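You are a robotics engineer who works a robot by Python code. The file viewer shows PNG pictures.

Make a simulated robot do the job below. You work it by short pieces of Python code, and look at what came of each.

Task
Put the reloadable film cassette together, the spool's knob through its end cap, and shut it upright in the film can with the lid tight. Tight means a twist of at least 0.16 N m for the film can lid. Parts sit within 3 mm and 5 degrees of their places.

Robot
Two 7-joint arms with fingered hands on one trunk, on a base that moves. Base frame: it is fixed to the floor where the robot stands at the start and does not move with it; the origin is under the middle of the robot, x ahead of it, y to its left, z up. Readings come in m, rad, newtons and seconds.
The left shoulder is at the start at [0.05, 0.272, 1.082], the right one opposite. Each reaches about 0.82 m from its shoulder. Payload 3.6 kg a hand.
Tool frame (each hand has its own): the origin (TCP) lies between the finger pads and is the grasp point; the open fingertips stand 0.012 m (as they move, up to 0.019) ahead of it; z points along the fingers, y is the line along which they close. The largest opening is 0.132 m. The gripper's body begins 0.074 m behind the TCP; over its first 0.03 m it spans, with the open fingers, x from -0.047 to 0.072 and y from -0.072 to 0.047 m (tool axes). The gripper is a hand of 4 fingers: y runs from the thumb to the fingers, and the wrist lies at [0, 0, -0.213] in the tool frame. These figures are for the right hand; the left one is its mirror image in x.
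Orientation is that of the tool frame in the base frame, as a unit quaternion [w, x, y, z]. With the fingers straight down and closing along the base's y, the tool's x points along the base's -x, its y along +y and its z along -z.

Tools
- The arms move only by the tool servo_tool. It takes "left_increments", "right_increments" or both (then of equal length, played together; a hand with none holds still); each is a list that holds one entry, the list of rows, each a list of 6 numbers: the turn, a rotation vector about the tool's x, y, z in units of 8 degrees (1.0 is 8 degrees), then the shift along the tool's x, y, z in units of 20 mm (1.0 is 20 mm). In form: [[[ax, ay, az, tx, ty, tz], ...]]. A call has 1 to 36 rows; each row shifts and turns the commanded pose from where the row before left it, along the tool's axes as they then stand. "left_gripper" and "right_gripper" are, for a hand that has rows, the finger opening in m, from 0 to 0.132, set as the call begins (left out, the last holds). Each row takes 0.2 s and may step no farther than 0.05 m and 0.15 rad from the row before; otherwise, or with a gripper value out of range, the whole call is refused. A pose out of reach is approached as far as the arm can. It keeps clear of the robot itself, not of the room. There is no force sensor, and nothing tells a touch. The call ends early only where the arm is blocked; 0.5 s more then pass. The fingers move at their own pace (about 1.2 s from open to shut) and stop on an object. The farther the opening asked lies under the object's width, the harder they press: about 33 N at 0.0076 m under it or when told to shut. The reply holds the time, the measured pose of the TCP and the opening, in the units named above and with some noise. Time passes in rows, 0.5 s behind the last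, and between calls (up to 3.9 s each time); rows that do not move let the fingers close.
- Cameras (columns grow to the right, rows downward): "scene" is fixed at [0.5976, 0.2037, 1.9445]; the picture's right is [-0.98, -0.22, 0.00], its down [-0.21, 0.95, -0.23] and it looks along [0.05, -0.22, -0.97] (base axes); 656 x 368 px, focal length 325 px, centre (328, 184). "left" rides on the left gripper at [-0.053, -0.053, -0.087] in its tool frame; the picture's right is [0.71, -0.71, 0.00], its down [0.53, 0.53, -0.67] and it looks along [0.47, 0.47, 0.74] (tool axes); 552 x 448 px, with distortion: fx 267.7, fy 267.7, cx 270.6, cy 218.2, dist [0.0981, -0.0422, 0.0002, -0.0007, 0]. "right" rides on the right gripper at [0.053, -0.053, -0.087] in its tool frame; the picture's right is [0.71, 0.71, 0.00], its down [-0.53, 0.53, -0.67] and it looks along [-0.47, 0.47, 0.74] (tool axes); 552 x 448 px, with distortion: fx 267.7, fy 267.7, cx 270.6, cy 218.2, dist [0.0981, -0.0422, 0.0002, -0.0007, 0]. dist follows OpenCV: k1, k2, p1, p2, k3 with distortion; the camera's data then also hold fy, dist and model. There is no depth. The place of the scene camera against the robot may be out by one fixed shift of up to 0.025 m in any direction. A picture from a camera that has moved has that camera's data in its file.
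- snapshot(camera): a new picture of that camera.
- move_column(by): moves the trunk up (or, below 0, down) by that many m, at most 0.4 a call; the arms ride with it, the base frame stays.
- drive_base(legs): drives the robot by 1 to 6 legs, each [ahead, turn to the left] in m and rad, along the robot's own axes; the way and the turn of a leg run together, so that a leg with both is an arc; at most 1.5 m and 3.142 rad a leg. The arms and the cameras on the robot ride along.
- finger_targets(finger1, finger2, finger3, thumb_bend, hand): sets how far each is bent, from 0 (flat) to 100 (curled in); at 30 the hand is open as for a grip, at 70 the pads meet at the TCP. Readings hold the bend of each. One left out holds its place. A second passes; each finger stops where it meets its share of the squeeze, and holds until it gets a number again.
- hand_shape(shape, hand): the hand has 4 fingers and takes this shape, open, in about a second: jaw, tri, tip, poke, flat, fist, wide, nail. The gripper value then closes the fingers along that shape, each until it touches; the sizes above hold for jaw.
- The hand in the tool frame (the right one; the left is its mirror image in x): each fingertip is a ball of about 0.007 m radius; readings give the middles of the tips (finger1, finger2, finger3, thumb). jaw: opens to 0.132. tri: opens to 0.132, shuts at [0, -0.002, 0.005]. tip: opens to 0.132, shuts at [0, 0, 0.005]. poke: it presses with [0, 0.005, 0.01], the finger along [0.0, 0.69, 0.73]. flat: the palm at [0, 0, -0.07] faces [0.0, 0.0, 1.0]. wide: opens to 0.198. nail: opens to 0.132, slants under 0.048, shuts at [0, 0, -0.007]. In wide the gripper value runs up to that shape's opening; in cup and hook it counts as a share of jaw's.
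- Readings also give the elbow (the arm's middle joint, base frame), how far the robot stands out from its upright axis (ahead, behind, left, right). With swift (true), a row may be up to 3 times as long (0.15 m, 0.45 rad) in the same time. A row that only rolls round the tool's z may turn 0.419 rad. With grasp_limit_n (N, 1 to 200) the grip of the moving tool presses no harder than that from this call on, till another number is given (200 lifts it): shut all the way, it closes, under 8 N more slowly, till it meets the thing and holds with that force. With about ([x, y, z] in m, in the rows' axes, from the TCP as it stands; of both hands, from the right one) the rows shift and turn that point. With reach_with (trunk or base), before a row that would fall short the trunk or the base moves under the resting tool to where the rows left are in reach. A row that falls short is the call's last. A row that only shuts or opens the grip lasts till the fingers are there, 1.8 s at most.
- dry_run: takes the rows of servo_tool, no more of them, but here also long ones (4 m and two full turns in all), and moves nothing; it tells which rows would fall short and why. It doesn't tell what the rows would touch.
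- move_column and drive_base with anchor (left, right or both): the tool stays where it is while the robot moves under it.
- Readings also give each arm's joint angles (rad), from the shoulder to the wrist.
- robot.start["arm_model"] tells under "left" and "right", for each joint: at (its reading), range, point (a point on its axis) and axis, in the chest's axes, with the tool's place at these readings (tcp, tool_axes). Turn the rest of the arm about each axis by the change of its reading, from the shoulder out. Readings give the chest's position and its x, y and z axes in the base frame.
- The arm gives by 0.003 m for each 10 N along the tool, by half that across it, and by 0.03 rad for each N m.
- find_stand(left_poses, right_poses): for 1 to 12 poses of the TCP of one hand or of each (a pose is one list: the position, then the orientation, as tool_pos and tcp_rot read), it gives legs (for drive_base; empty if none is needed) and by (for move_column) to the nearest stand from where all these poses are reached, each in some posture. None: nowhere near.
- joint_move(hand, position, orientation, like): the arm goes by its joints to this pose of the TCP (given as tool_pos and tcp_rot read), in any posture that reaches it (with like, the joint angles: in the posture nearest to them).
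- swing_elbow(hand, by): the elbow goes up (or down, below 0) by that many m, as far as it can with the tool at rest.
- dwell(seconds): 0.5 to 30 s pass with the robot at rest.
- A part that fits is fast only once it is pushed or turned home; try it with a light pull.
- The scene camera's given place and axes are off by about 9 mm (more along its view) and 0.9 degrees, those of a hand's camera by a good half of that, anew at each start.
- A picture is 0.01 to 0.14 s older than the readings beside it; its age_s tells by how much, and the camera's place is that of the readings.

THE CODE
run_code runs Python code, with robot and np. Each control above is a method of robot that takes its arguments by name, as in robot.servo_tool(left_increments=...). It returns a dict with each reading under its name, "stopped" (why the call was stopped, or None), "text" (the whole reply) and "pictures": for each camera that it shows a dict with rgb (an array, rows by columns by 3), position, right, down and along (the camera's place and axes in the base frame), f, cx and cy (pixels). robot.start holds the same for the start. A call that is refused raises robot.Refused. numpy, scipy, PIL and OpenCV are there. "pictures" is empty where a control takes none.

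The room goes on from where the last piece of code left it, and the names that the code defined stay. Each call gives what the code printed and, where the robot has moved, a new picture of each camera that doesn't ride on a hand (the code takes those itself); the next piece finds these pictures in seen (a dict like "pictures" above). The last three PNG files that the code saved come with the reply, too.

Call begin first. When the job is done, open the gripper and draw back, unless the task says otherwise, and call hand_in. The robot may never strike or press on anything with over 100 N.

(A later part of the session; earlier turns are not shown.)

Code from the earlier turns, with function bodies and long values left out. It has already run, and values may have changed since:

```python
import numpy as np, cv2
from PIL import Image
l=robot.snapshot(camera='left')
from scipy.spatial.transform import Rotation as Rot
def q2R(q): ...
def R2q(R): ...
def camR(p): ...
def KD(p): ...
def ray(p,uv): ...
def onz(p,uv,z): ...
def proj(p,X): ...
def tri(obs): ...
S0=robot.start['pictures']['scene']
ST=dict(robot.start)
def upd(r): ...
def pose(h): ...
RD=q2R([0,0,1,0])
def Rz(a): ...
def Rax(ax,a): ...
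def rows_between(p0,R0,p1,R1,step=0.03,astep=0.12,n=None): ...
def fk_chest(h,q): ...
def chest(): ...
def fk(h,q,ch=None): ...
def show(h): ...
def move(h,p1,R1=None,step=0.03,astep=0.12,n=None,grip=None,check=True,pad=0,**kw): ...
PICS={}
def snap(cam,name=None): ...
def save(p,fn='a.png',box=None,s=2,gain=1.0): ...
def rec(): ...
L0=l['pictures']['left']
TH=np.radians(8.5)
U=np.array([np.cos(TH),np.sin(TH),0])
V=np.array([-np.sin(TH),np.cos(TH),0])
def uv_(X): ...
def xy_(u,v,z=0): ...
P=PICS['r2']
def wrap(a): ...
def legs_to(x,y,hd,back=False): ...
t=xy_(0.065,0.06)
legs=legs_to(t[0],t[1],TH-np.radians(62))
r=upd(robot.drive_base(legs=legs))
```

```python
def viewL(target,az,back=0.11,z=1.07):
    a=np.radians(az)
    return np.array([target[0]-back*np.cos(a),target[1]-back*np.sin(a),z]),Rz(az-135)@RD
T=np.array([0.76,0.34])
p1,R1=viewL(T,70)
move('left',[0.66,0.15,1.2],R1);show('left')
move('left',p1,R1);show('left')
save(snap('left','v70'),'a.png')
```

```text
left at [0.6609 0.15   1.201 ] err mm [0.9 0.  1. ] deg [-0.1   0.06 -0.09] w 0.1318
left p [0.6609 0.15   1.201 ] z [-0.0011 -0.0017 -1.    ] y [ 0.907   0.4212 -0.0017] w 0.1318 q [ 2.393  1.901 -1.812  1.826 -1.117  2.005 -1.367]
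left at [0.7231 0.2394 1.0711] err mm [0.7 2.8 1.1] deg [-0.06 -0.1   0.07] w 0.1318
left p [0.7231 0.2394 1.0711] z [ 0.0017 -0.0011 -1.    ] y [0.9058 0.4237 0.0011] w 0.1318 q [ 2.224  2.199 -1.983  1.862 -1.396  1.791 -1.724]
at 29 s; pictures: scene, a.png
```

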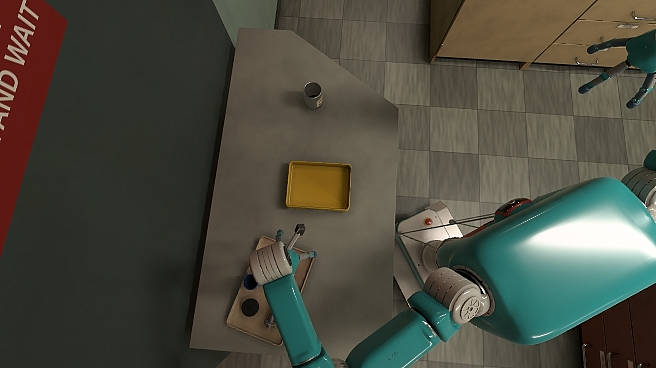

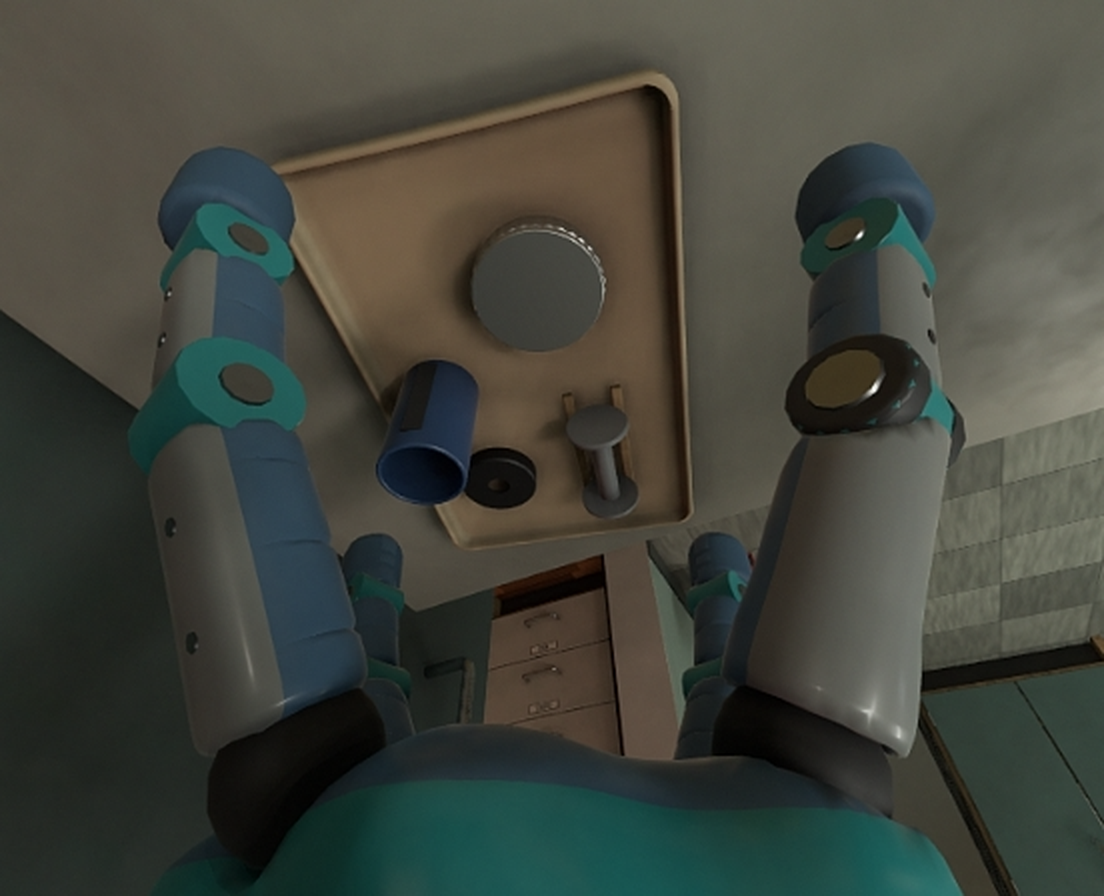

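```python
def go(h,p,R=None,**kw):
    r=move(h,p,R,**kw)
    if r is None or r.get('stopped'): raise RuntimeError('halt')
    return r
def settle(): upd(robot.dwell(seconds=0.5))
ims=[]
for az in (20,120,170):
    p1,R1=viewL(T,az,back=0.07,z=1.04)
    go('left',p1,R1);settle();show('left')
    ims.append(snap('left','v%d'%az))
for p,f in zip(ims,'abc'): save(p,f+'.png')
```

```text
left at [0.6955 0.3137 1.039 ] err mm [ 1.3 -2.4 -1. ] deg [ 0.12 -0.19 -0.32] w 0.1318
left p [0.6956 0.3136 1.039 ] z [ 0.0045  0.0005 -1.    ] y [ 0.9063 -0.4227  0.0038] w 0.1318 q [ 1.871  2.423 -1.772  1.981 -1.391  1.686 -2.759]
left at [0.7954 0.2792 1.0402] err mm [ 0.4 -0.2  0.2] deg [ 0.3   0.54 -0.17] w 0.1318
left p [0.7951 0.2793 1.0403] z [-0.0071  0.007  -0.9999] y [0.2637 0.9646 0.0049] w 0.1318 q [ 1.738  2.08  -1.791  1.548 -1.306  1.566 -1.161]
left at [0.8293 0.3277 1.0405] err mm [ 0.4 -0.1  0.5] deg [-0.14  0.07  0.38] w 0.1318
left p [0.829  0.3276 1.0405] z [ 0.  0. -1.] y [-0.5775  0.8164  0.    ] w 0.1318 q [ 1.7    2.063 -1.812  1.328 -1.283  1.555 -0.49 ]
at 38 s; pictures: scene, a.png, b.png, c.png
```

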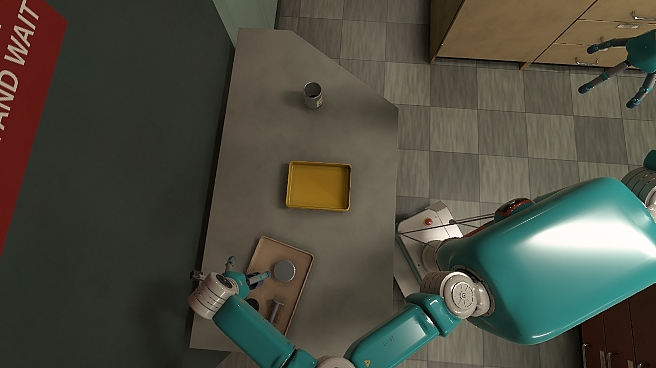

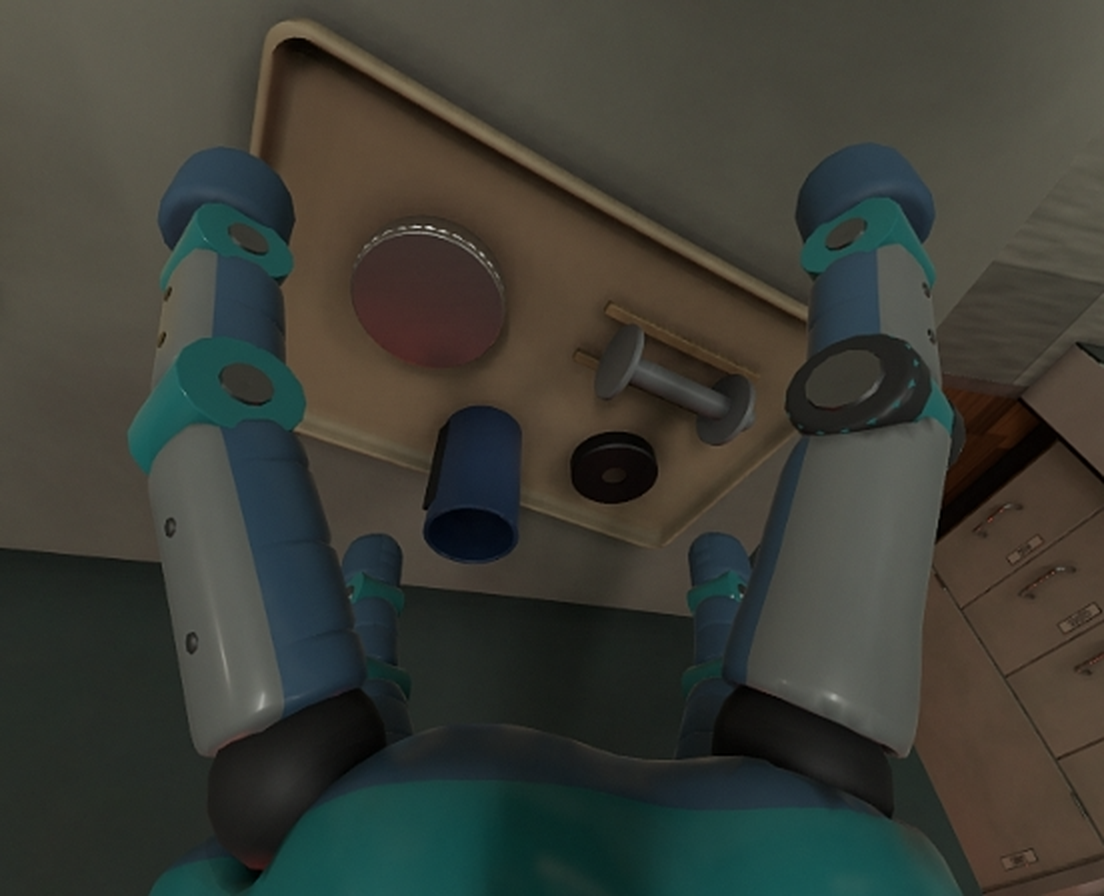

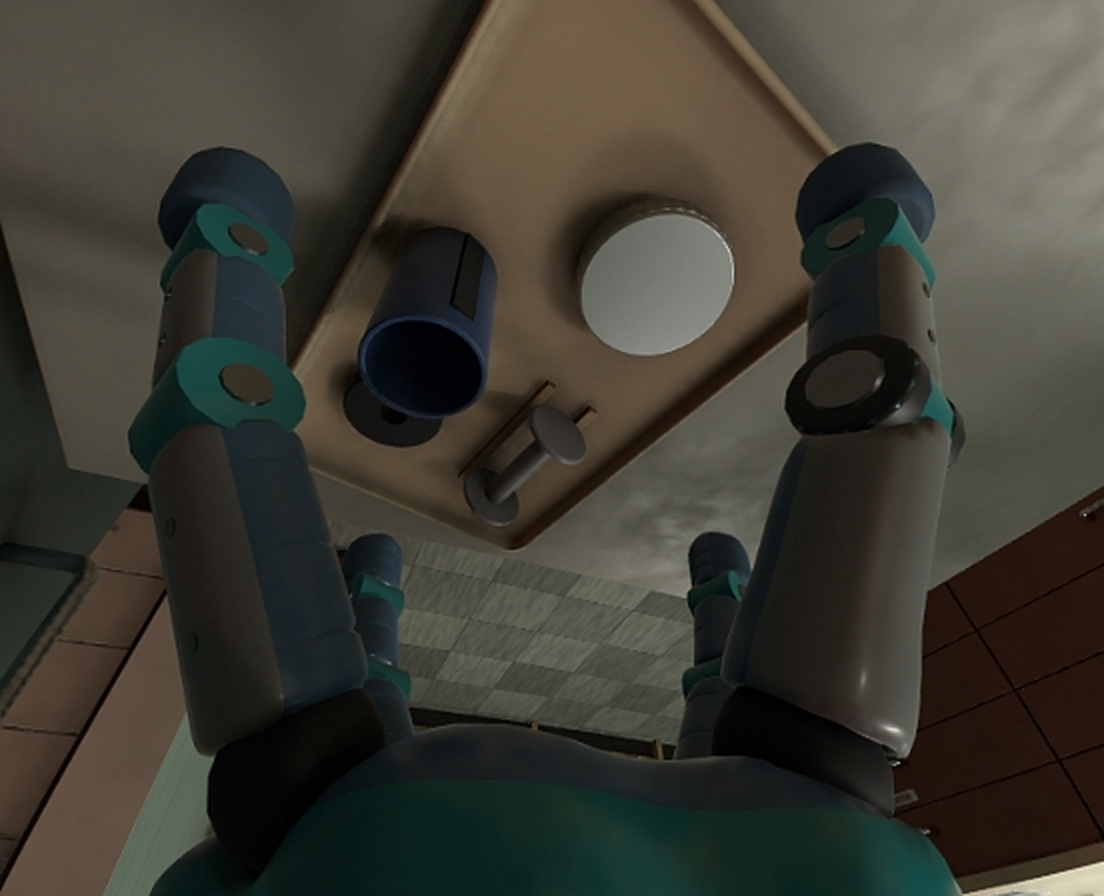

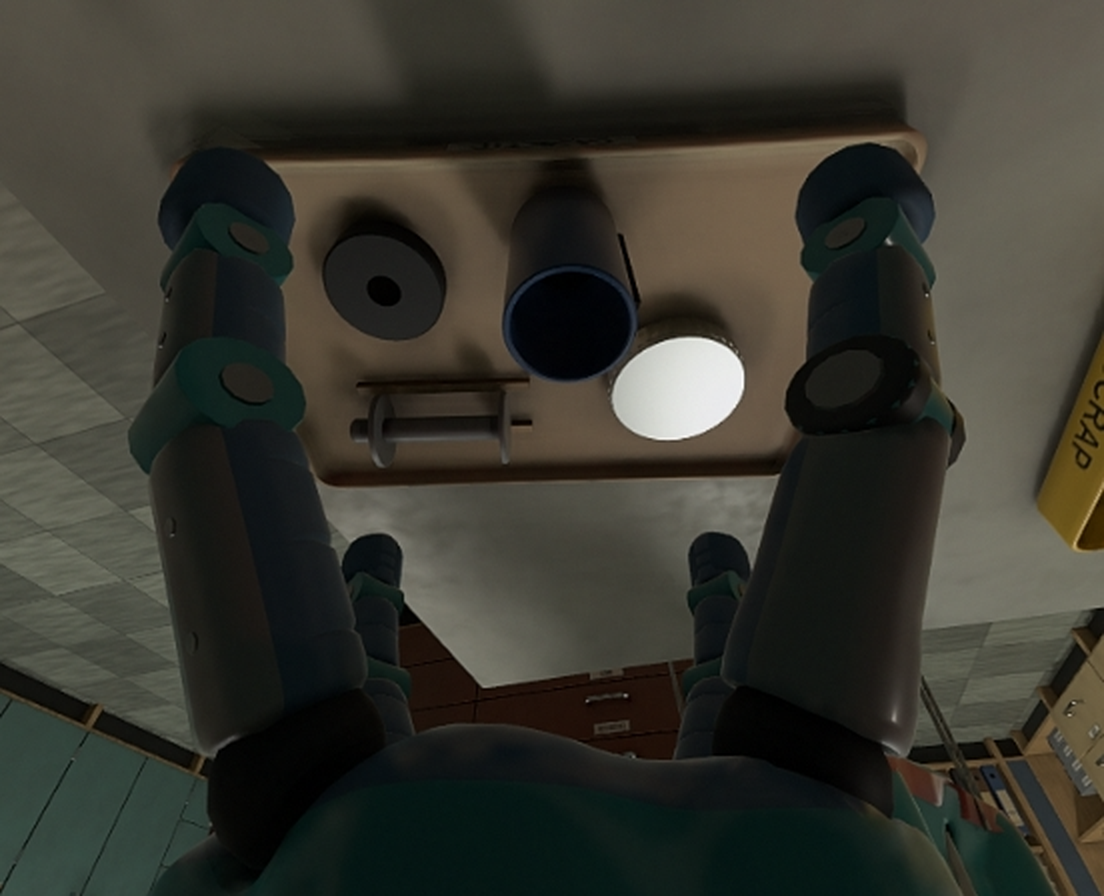

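```python
ims=[]
for az in (220,270,320):
    p1,R1=viewL(T,az,back=0.07,z=1.04)
    go('left',p1,R1);settle();show('left')
    ims.append(snap('left','v%d'%az))
for p,f in zip(ims,'abc'): save(p,f+'.png',gain=1.3)
```

```text
left at [0.8102 0.3869 1.0395] err mm [-3.4  1.9 -0.5] deg [-0.34 -0.31  0.22] w 0.1318
left p [0.8103 0.3869 1.0396] z [ 0.0027 -0.0029 -1.    ] y [-0.9963  0.0862 -0.0029] w 0.1318 q [ 1.67   2.187 -1.799  1.337 -1.297  1.562  0.265]
left at [0.7609 0.4087 1.0392] err mm [ 0.9 -1.3 -0.8] deg [0.   0.   0.23] w 0.1318
left p [0.7611 0.4086 1.0391] z [-0.0018  0.0008 -1.    ] y [-0.7061 -0.7081  0.0008] w 0.1318 q [ 1.637  2.363 -1.744  1.55  -1.326  1.578  1.18 ]
left at [0.7066 0.3855 1.0401] err mm [0.2 0.5 0.1] deg [0.11 0.   0.04] w 0.1318
left p [0.7067 0.3856 1.0401] z [-0.0001  0.002  -1.    ] y [ 0.0859 -0.9963 -0.002 ] w 0.1318 q [ 1.555  2.501 -1.653  1.841 -1.299  1.559  2.197]
at 46 s; pictures: scene, a.png, b.png, c.png
```

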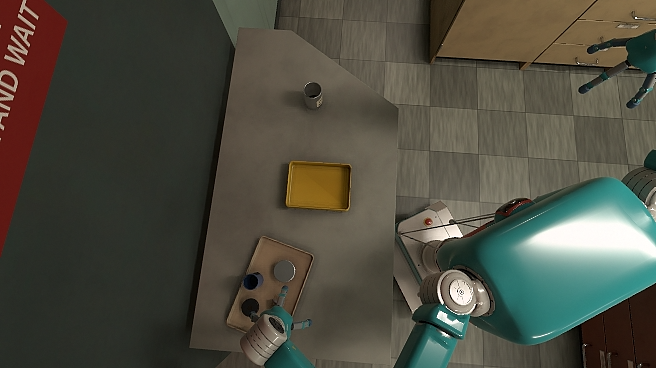

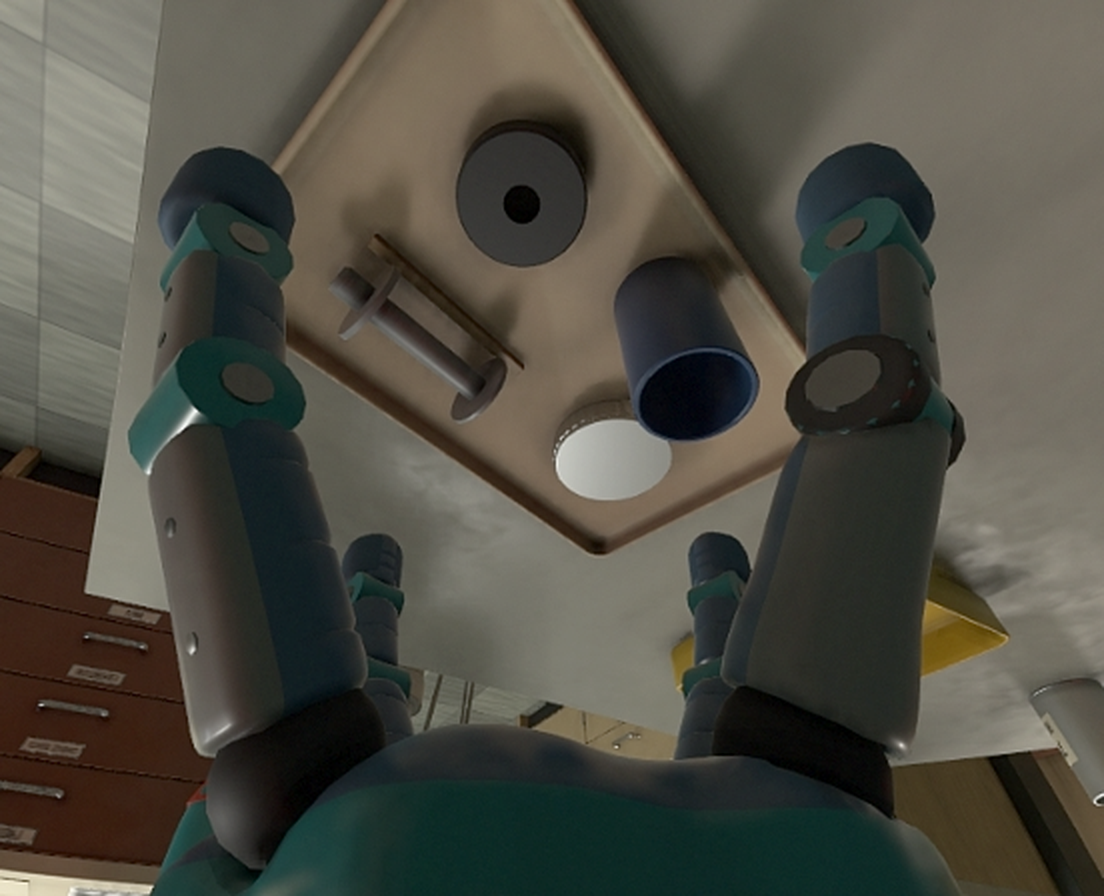

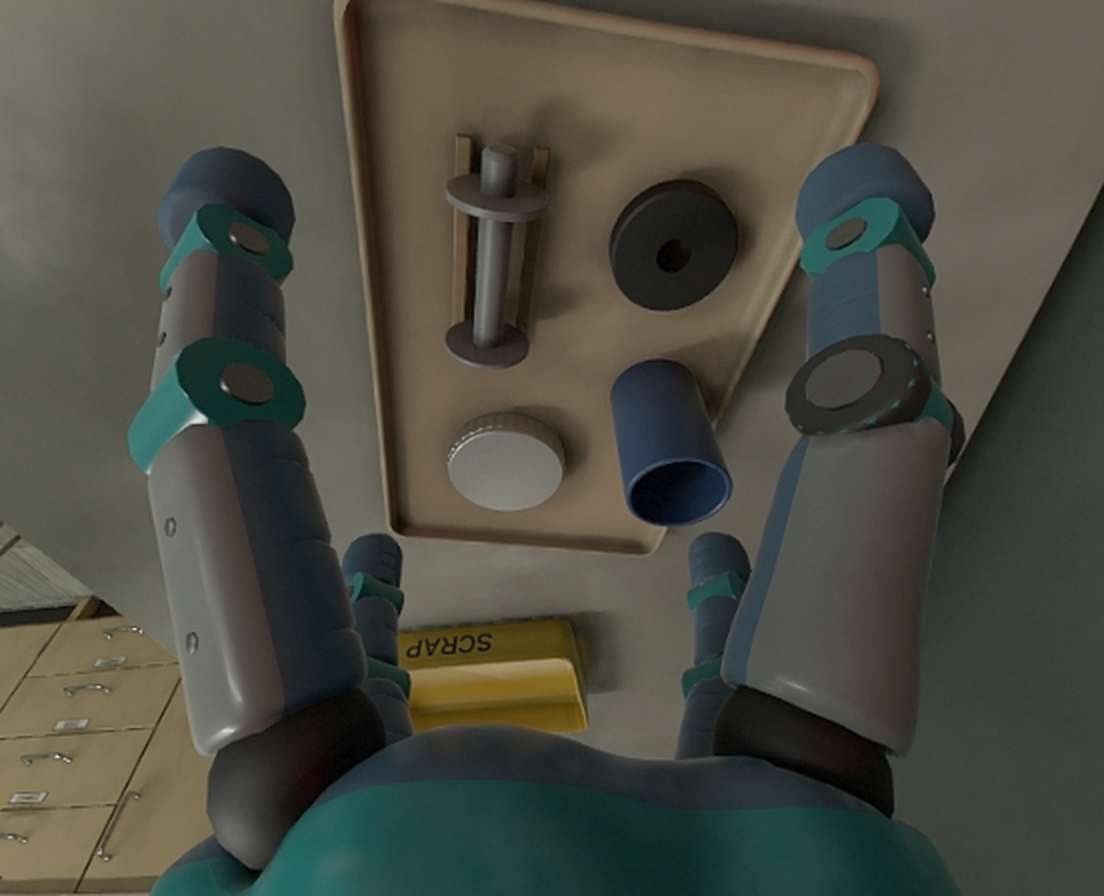

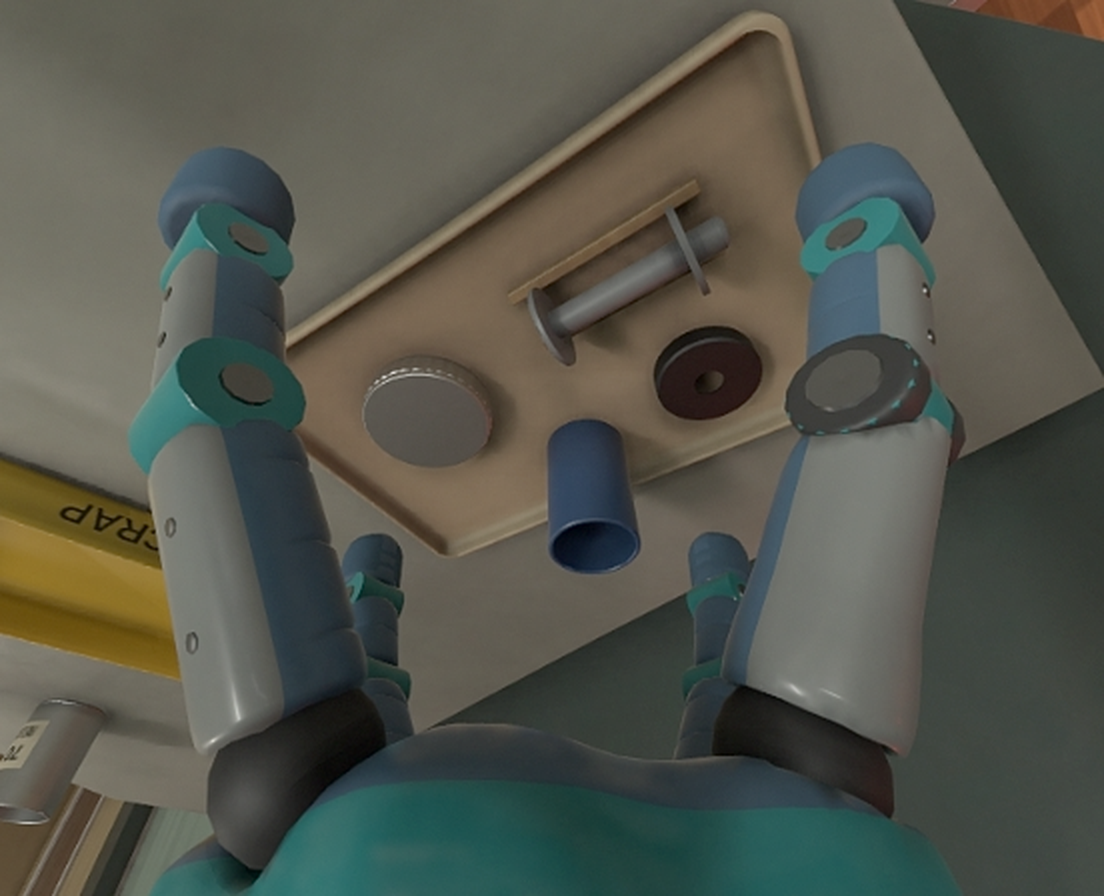

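```python
from scipy.optimize import least_squares
from scipy.ndimage import map_coordinates, gaussian_filter
CAL={'left':np.zeros(6),'right':np.zeros(6),'scene':np.zeros(6)}
def cal(p,c=None):
    if c is None: c=CAL[p['cam']]
    R=camR(p);q=dict(p)
    q['position']=np.array(p['position'])+R@c[:3]
    R2=R@Rot.from_rotvec(c[3:]).as_matrix()
    q['right'],q['down'],q['along']=R2.T
    return q
obs={'lid':{'v70':(539,291),'v20':(427,301),'v120':(657,284),'v170':(678,388),'v220':(613,459),'v270':(505,469),'v320':(427,421)},
'cap':{'v70':(499,485),'v20':(614,475),'v170':(384,291),'v220':(521,204),'v270':(673,256),'v320':(708,383)},
'shell':{'v70':(422,475),'v20':(470,535),'v120':(423,367),'v170':(569,323),'v220':(696,394),'v270':(678,492),'v320':(594,546)}}
names=list(obs)
def f(x):
    r=[]
    for i,n in enumerate(names):
        for v,uv in obs[n].items(): r+=list(proj(cal(PICS[v],x[:6]),x[6+3*i:9+3*i])[0]-(np.array(uv)/2-0.25))
    return np.r_[r,x[:3]/0.004,x[3:6]/0.008]
x0=np.r_[np.zeros(6),0.72,0.26,0.93,0.8,0.38,0.92,0.8,0.3,0.98]
s=least_squares(f,x0);print(s.x,np.round(s.fun,1))
CAL['left']=s.x[:6]
```

```text
[-0.001  -0.0028 -0.0029 -0.0069  0.0009  0.0016  0.7406  0.2774  0.9225  0.8112  0.3968  0.922   0.8162  0.3215  0.9778] [-0.4  1.1  0.4 -0.7 -0.2  0.   0.1 -1.  -0.1 -0.   0.   1.2 -0.8 -0.5  0.3  0.8  0.5  0.1  0.3 -0.7 -0.1 -0.   0.   0.5 -0.2 -0.4  0.1  0.4  0.8 -0.7 -0.5
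 -0.3  0.4 -0.3 -0.6  0.2  0.3  0.9 -0.1 -0.1 -0.3 -0.7 -0.7 -0.9  0.1  0.2]
at 46 s; pictures: none, as the robot has not moved
```

```python
def basis(n):
    n=np.array(n,float);n/=np.linalg.norm(n)
    a=np.cross(n,[0,1,0.]) if abs(n[1])<0.8 else np.cross(n,[0,0,1.])
    a/=np.linalg.norm(a);return a,np.cross(n,a)
def circ(c,r,n=(0,0,1),t=None,N=72):
    if t is None: t=np.linspace(0,2*np.pi,N,endpoint=False)
    a,b=basis(n);return np.array(c)+r*(np.outer(np.cos(t),a)+np.outer(np.sin(t),b))
def edges(p,pts2,w=3.0,minc=3.0):
    # pts2 closed curve; returns edge points, normals, strength
    im=p.setdefault('_sm',gaussian_filter((255*(p['rgb']/255.)**0.7),(0.6,0.6,0)))
    tn=np.roll(pts2,-1,0)-np.roll(pts2,1,0);tn/=np.linalg.norm(tn,axis=1)[:,None];nr=np.c_[tn[:,1],-tn[:,0]]
    s=np.arange(-w-0.5,w+0.51,0.125)
    Q=pts2[:,None,:]+s[None,:,None]*nr[:,None,:]
    vals=np.stack([map_coordinates(im[...,k],[Q[...,1],Q[...,0]],order=1,mode='nearest') for k in range(3)],-1)
    g=np.linalg.norm(vals[:,8:]-vals[:,:-8],axis=2);sm=s[4:-4]
    j=g.argmax(1);st=g.max(1)
    ok=(st>minc)&(j>0)&(j<len(sm)-1)
    return pts2+sm[j][:,None]*nr,nr,ok,st
def overlay(p,curves,box=None,s=4,gain=1.5,pts=None):
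    im=p['rgb']
    if box is None:
        A=np.vstack(curves);c=(A.min(0)+A.max(0))/2;h=(A.max(0)-A.min(0)).max()/2+12
        box=[int(c[0]-h),int(c[1]-h),int(c[0]+h),int(c[1]+h)]
    I=Image.fromarray((255*(im/255.)**(1/gain)).astype(np.uint8)).crop(box)
    I=np.array(I.resize((int(I.size[0]*s),int(I.size[1]*s)),Image.BICUBIC))
    cols=[(255,0,0),(0,255,0),(255,255,0),(0,255,255),(255,0,255),(255,128,0)]
    for k,cu in enumerate(curves):
        for x in cu:
            cv2.circle(I,(int(round((x[0]-box[0]+.5)*s-.5)),int(round((x[1]-box[1]+.5)*s-.5))),1,cols[k%6],-1)
    return I
def tile(ims,fn,cols=4,size=330):
    ims=[np.array(Image.fromarray(i).resize((size,int(size*i.shape[0]/i.shape[1])),Image.LANCZOS)) for i in ims]
    H=max(i.shape[0] for i in ims)
    ims=[np.pad(i,((0,H-i.shape[0]),(0,0),(0,0))) for i in ims]
    while len(ims)%cols: ims.append(np.zeros_like(ims[0]))
    Image.fromarray(np.vstack([np.hstack(ims[i:i+cols]) for i in range(0,len(ims),cols)])).save(fn)
views=['v20','v70','v120','v170','v220','v270','v320']
C={'lid':[0.7406,0.2774,0.9225,0.0305],'cap':[0.8112,0.3968,0.922,0.025],'hole':[0.8112,0.3968,0.922,0.007],'shell':[0.8162,0.3215,0.9778,0.0205]}
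for n,fn in [('lid','a.png'),('cap','b.png'),('shell','c.png')]:
    tile([overlay(PICS[v],[proj(cal(PICS[v]),circ(C[n][:3],C[n][3],N=36))]) for v in views],fn)
```

```text
at 46 s; pictures: a.png, b.png, c.png
```

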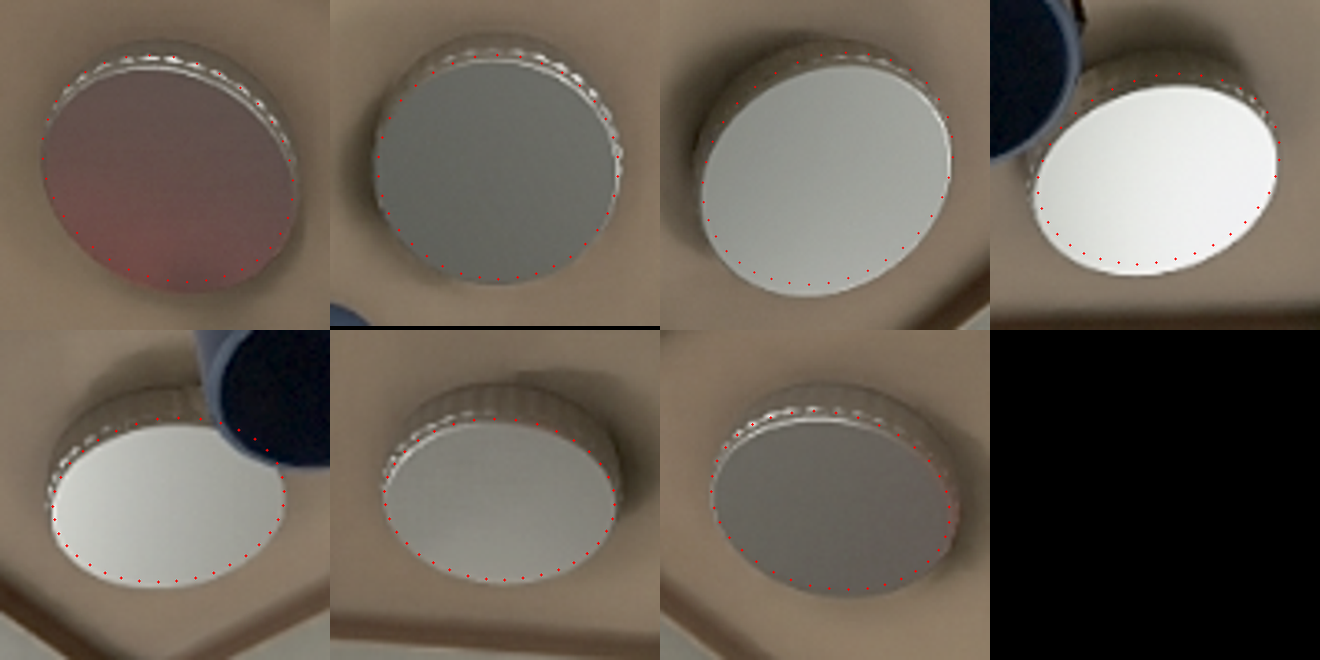

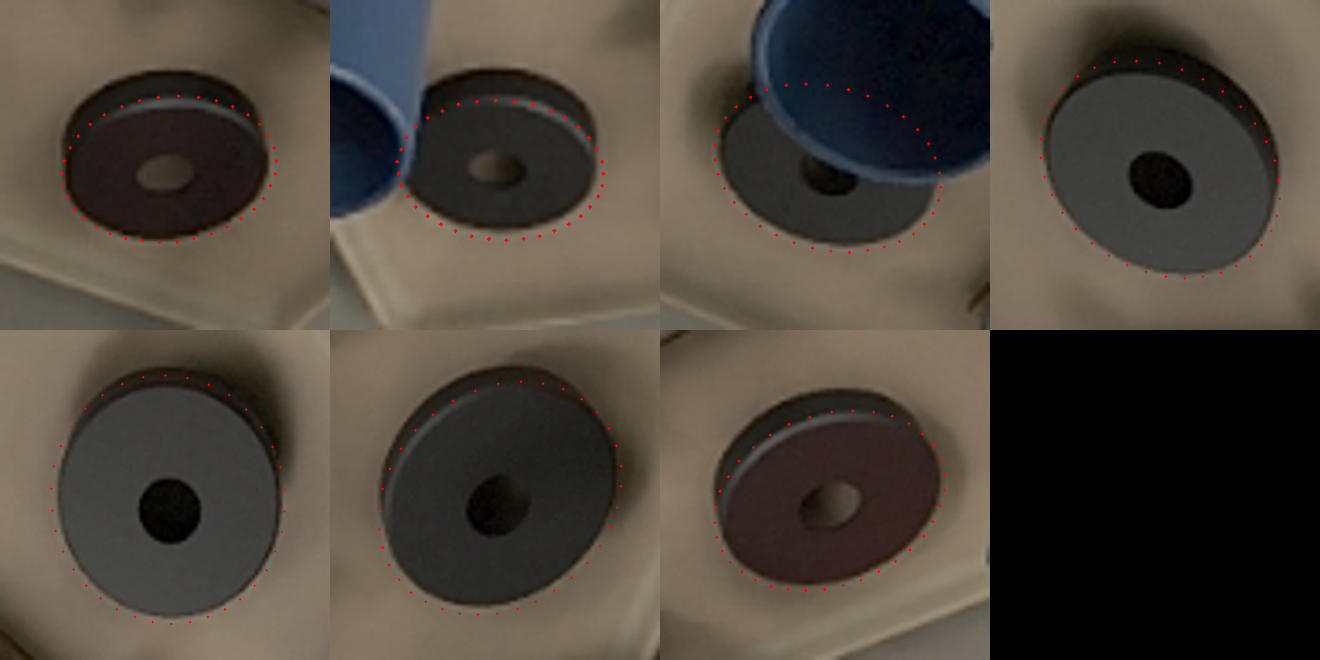

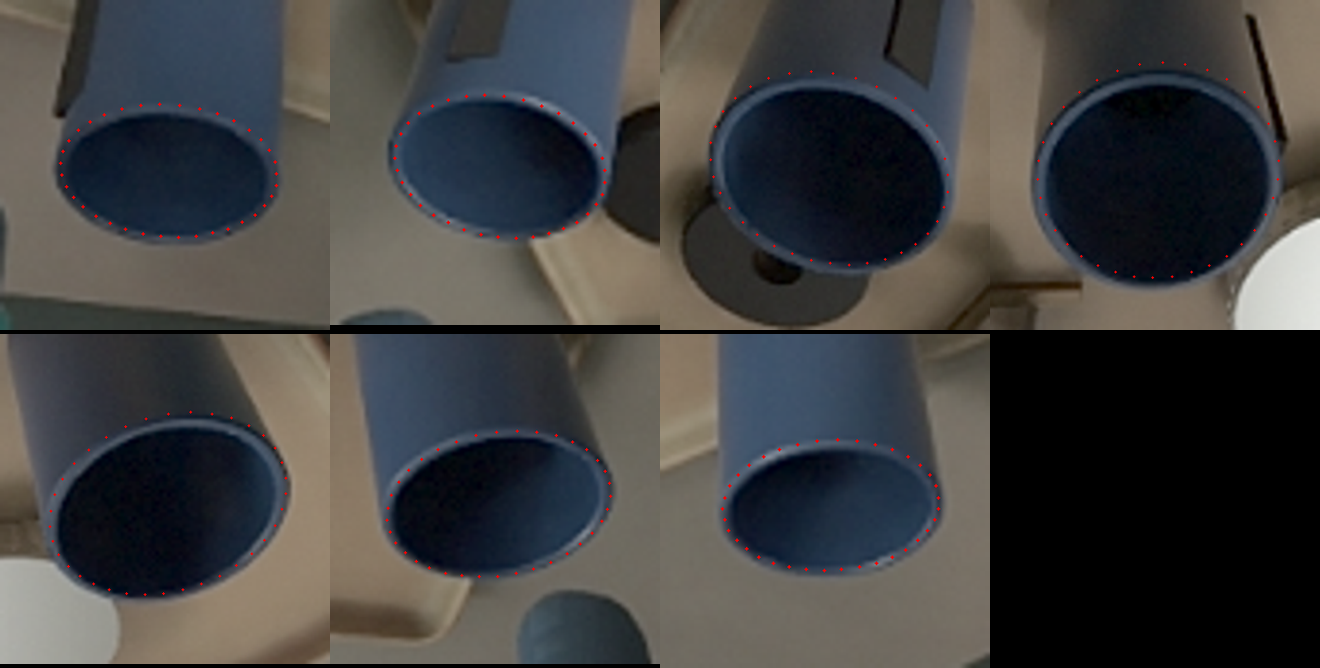

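```python
C={'lid':[0.7406,0.2774,0.9245,0.0305],'cap':[0.8112,0.3968,0.9225,0.0238],'hole':[0.8112,0.3968,0.9225,0.0068],'shell':[0.8162,0.3215,0.979,0.021],'shin':[0.8162,0.3215,0.979,0.0188]}
def BA(C,views,use,iters=(3,2,1.5,1.2),freecal=True,cam='left'):
    nm=list(C);nv=len(views)
    x=np.r_[CAL[cam],np.concatenate([C[n] for n in nm]),np.zeros(6*nv)]
    o=6+4*len(nm)
    def P(x,j): return cal(cal(PICS[views[j]],x[:6]),x[o+6*j:o+6*j+6])
    for w in iters:
        E=[]
        for j,v in enumerate(views):
            for i,n in enumerate(nm):
                if not use(v,n): continue
                c=x[6+4*i:10+4*i];pp=proj(P(x,j),circ(c[:3],c[3]))
                e,nr,ok,st=edges(PICS[v],pp,w if n not in('shell','shin') else min(w,1.5))
                if n in('shell',):
                    d=circ(c[:3],c[3])-c[:3];cam_=PICS[v]['position']-c[:3];cam_[2]=0;cam_/=np.linalg.norm(cam_)
                    ok&=(d@cam_/c[3]<0.1)
                E.append((j,i,e,nr,ok))
        def f(x):
            Ps=[P(x,j) for j in range(nv)];r=[]
            for j,i,e,nr,ok in E:
                c=x[6+4*i:10+4*i];r.append((((proj(Ps[j],circ(c[:3],c[3]))-e)*nr).sum(1))[ok])
            r=np.concatenate(r);r=np.sign(r)*np.sqrt(np.log1p((r/0.4)**2))*0.4
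            pr=np.r_[x[:3]/0.004,x[3:6]/0.008] if freecal else (x[:6]-CAL[cam])/1e-6
            return np.r_[r,pr,(x[o:].reshape(-1,6)/np.array([.0002]*3+[.001]*3)).ravel()]
        s=least_squares(f,x,x_scale=1e-3,max_nfev=15);x=s.x
    print('cal',x[:6],'rms',np.sqrt(np.mean(s.fun**2)))
    out={n:x[6+4*i:10+4*i] for i,n in enumerate(nm)}
    for n in nm: print(n,out[n])
    print(np.round(x[o:].reshape(-1,6)*1000,2))
    return x[:6],out
c,C2=BA(C,views,lambda v,n: not(v=='v120' and n in('cap','hole')))
CAL['left']=c
tile([overlay(PICS[v],[proj(cal(PICS[v]),circ(C2[n][:3],C2[n][3],N=36)) for n in('shell','shin')]) for v in views],'a.png')
tile([overlay(PICS[v],[proj(cal(PICS[v]),circ(C2[n][:3],C2[n][3],N=36)) for n in('cap','hole')]) for v in views],'b.png')
```

```text
cal [-0.0016 -0.0057 -0.0064 -0.011   0.0035 -0.0011] rms 0.28475649678233794
lid [0.7409 0.2771 0.9228 0.031 ]
cap [0.8125 0.3985 0.9172 0.0248]
hole [0.8124 0.3984 0.9182 0.0068]
shell [0.8178 0.3215 0.9764 0.0214]
shin [0.8168 0.3213 0.9765 0.0196]
[[ 0.1  -0.12 -0.05  0.7   0.64  0.1 ]
 [ 0.05  0.21  0.03 -1.38  0.29  0.  ]
 [-0.09 -0.08 -0.01  0.42 -0.58 -0.12]
 [ 0.1  -0.23  0.06  1.42  0.45 -0.03]
 [-0.12 -0.02 -0.05  0.16 -0.41 -0.28]
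 [ 0.02  0.26 -0.01 -1.64  0.27 -0.03]
 [-0.07 -0.03  0.01  0.15 -0.61  0.35]]
at 46 s; pictures: a.png, b.png
```

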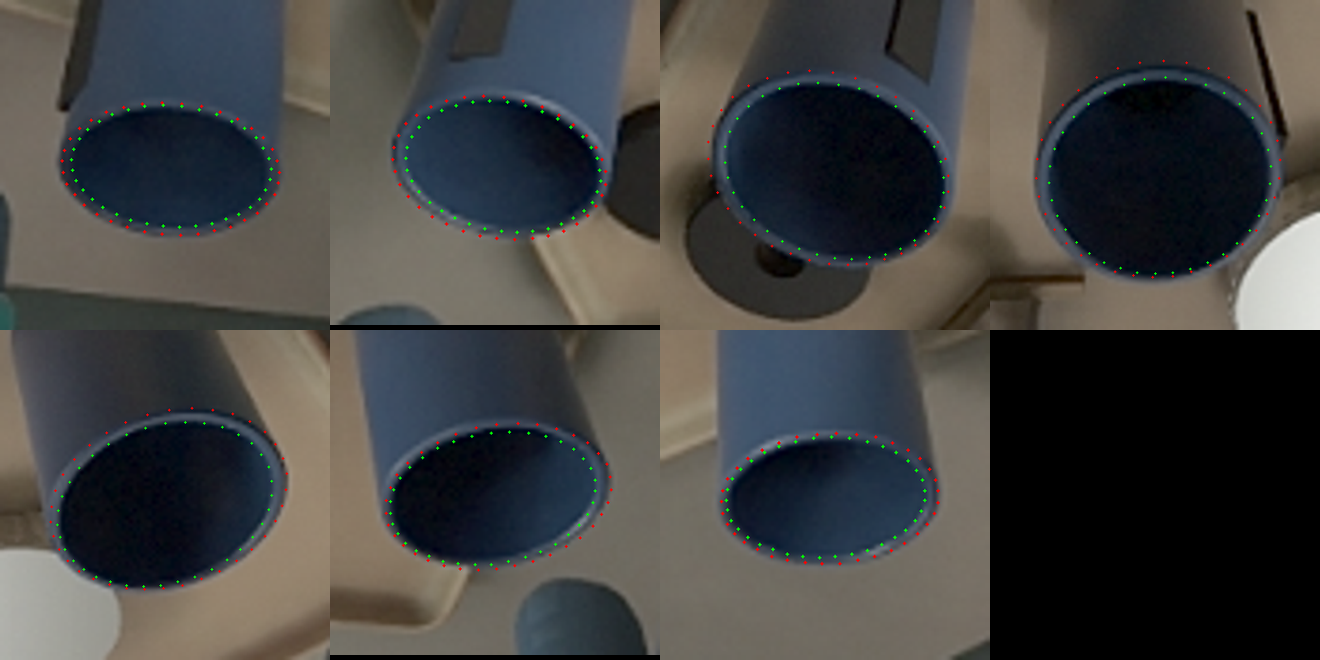

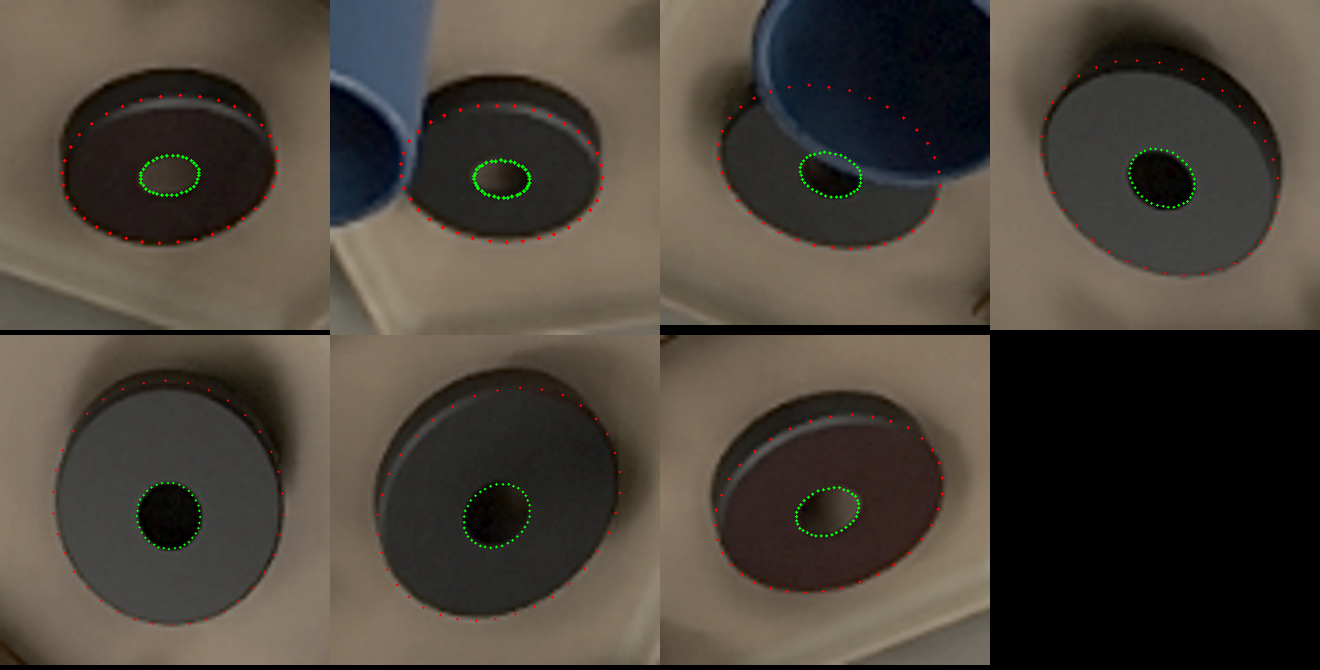

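```python
def viewpose(h,target,az,tilt,dist):
    # camera aimed at target; tilt>0 looks more horizontally
    sx=-1 if h=='left' else 1
    R=Rz(az-(135 if h=='left' else 45))@RD
    a=np.radians(az);R=Rax([np.sin(a),-np.cos(a),0],tilt)@R
    cp=np.array([sx*0.053,-0.053,-0.087]);al=np.array([-sx*0.47,0.47,0.74]);al/=np.linalg.norm(al)
    return np.array(target)-R@(cp+al*dist),R
def lowest(p,R):
    pts=np.array([[.08,0,.012],[-.08,0,.012],[0,.08,.012],[0,-.08,.012]]);return (p+pts@R.T)[:,2].min()
T3=np.array([0.78,0.35,0.93])
ims=[]
for az,tilt,d in [(320,-25,0.27),(250,-25,0.26),(180,-30,0.26),(110,-25,0.27),(60,18,0.36),(20,18,0.34),(80,0,0.36)]:
    p1,R1=viewpose('left',T3,az,tilt,d);print(az,p1,lowest(p1,R1))
    r=move('left',p1,R1)
    if r is None: continue
    if r.get('stopped'): break
    settle();show('left')
    ims.append(snap('left','t%d'%az))
tile([p['rgb'] for p in ims],'a.png',cols=3,size=500)
```

```text
320 [0.7436 0.3805 1.0778] 1.042989546118433
left at [0.7433 0.3808 1.0796] err mm [-0.3  0.3  1.8] deg [-0.38 -0.08 -0.02] w 0.1318
left p [0.7431 0.3809 1.0794] z [-0.3205  0.2659 -0.9092] y [ 0.0368 -0.9556 -0.2925] w 0.1318 q [ 1.431  2.103 -1.531  1.401 -1.321  1.997  2.142]
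250 [0.7952 0.3919 1.0682] 1.0334229699169937
left at [0.7954 0.3915 1.0676] err mm [ 0.2 -0.4 -0.6] deg [ 0.26  0.05 -0.2 ] w 0.1318
left p [0.7953 0.3911 1.0677] z [ 0.1436  0.3993 -0.9055] y [-0.8843 -0.359  -0.2985] w 0.1318 q [ 1.447  2.208 -1.543  1.672 -1.656  1.658  1.087]
180 [0.8123 0.35   1.0716] 1.0328861154773918
left at [0.8123 0.3515 1.0714] err mm [-0.   1.5 -0.2] deg [-0.05 -0.03 -0.22] w 0.1318
left p [0.8126 0.3516 1.0712] z [ 0.5005 -0.0027 -0.8658] y [-0.6095  0.7092 -0.3545] w 0.1318 q [ 1.58   2.447 -1.634  1.888 -1.63   1.157 -0.065]
110 [0.7962 0.3054 1.0778] 1.042989546118433
left at [0.7955 0.3046 1.0767] err mm [-0.7 -0.8 -1.1] deg [-0.21 -0.15  0.05] w 0.1318
left p [0.7959 0.3051 1.0769] z [ 0.1489 -0.3962 -0.906 ] y [ 0.4414  0.8465 -0.2977] w 0.1318 q [ 1.799  2.34  -1.756  1.555 -1.093  1.377 -1.553]
60 [0.6733 0.1652 1.0508] 1.021903502230752
left at [0.672  0.1629 1.0493] err mm [-1.3 -2.3 -1.5] deg [ 0.01 -0.16 -0.29] w 0.1318
left p [0.6715 0.1628 1.0481] z [ 0.1569  0.2656 -0.9512] y [0.9487 0.227  0.2199] w 0.1318 q [ 1.663  1.901 -1.517  2.154 -1.436  1.763 -1.412]
20 [0.5958 0.2829 1.0408] 1.0118825639515223
NOT MOVED: left hand would fall short: row 6 (row 6: joint 4 at its end (1 is at the shoulder); short by 0.011 m and 0.052 rad; the last pose is in reach with the trunk moved by -0.05 m; with reach_with the robot looks for a place from which the rows are in reach)
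left fingertips at the last pose, as now bent (base frame): [[0.57, 0.22, 1.024], [0.662, 0.253, 1.055], [0.627, 0.35, 1.056], [0.535, 0.317, 1.024]]
80 [0.7512 0.1869 1.1108] 1.098823244844577
left at [0.7517 0.1878 1.1133] err mm [0.5 0.9 2.5] deg [ 0.31  0.35 -0.03] w 0.1318
left p [0.7516 0.1875 1.113 ] z [-0.0043  0.009  -1.    ] y [0.8194 0.5732 0.0016] w 0.1318 q [ 1.684  1.958 -1.45   1.662 -1.255  1.77  -1.543]
at 61 s; pictures: scene, a.png
```

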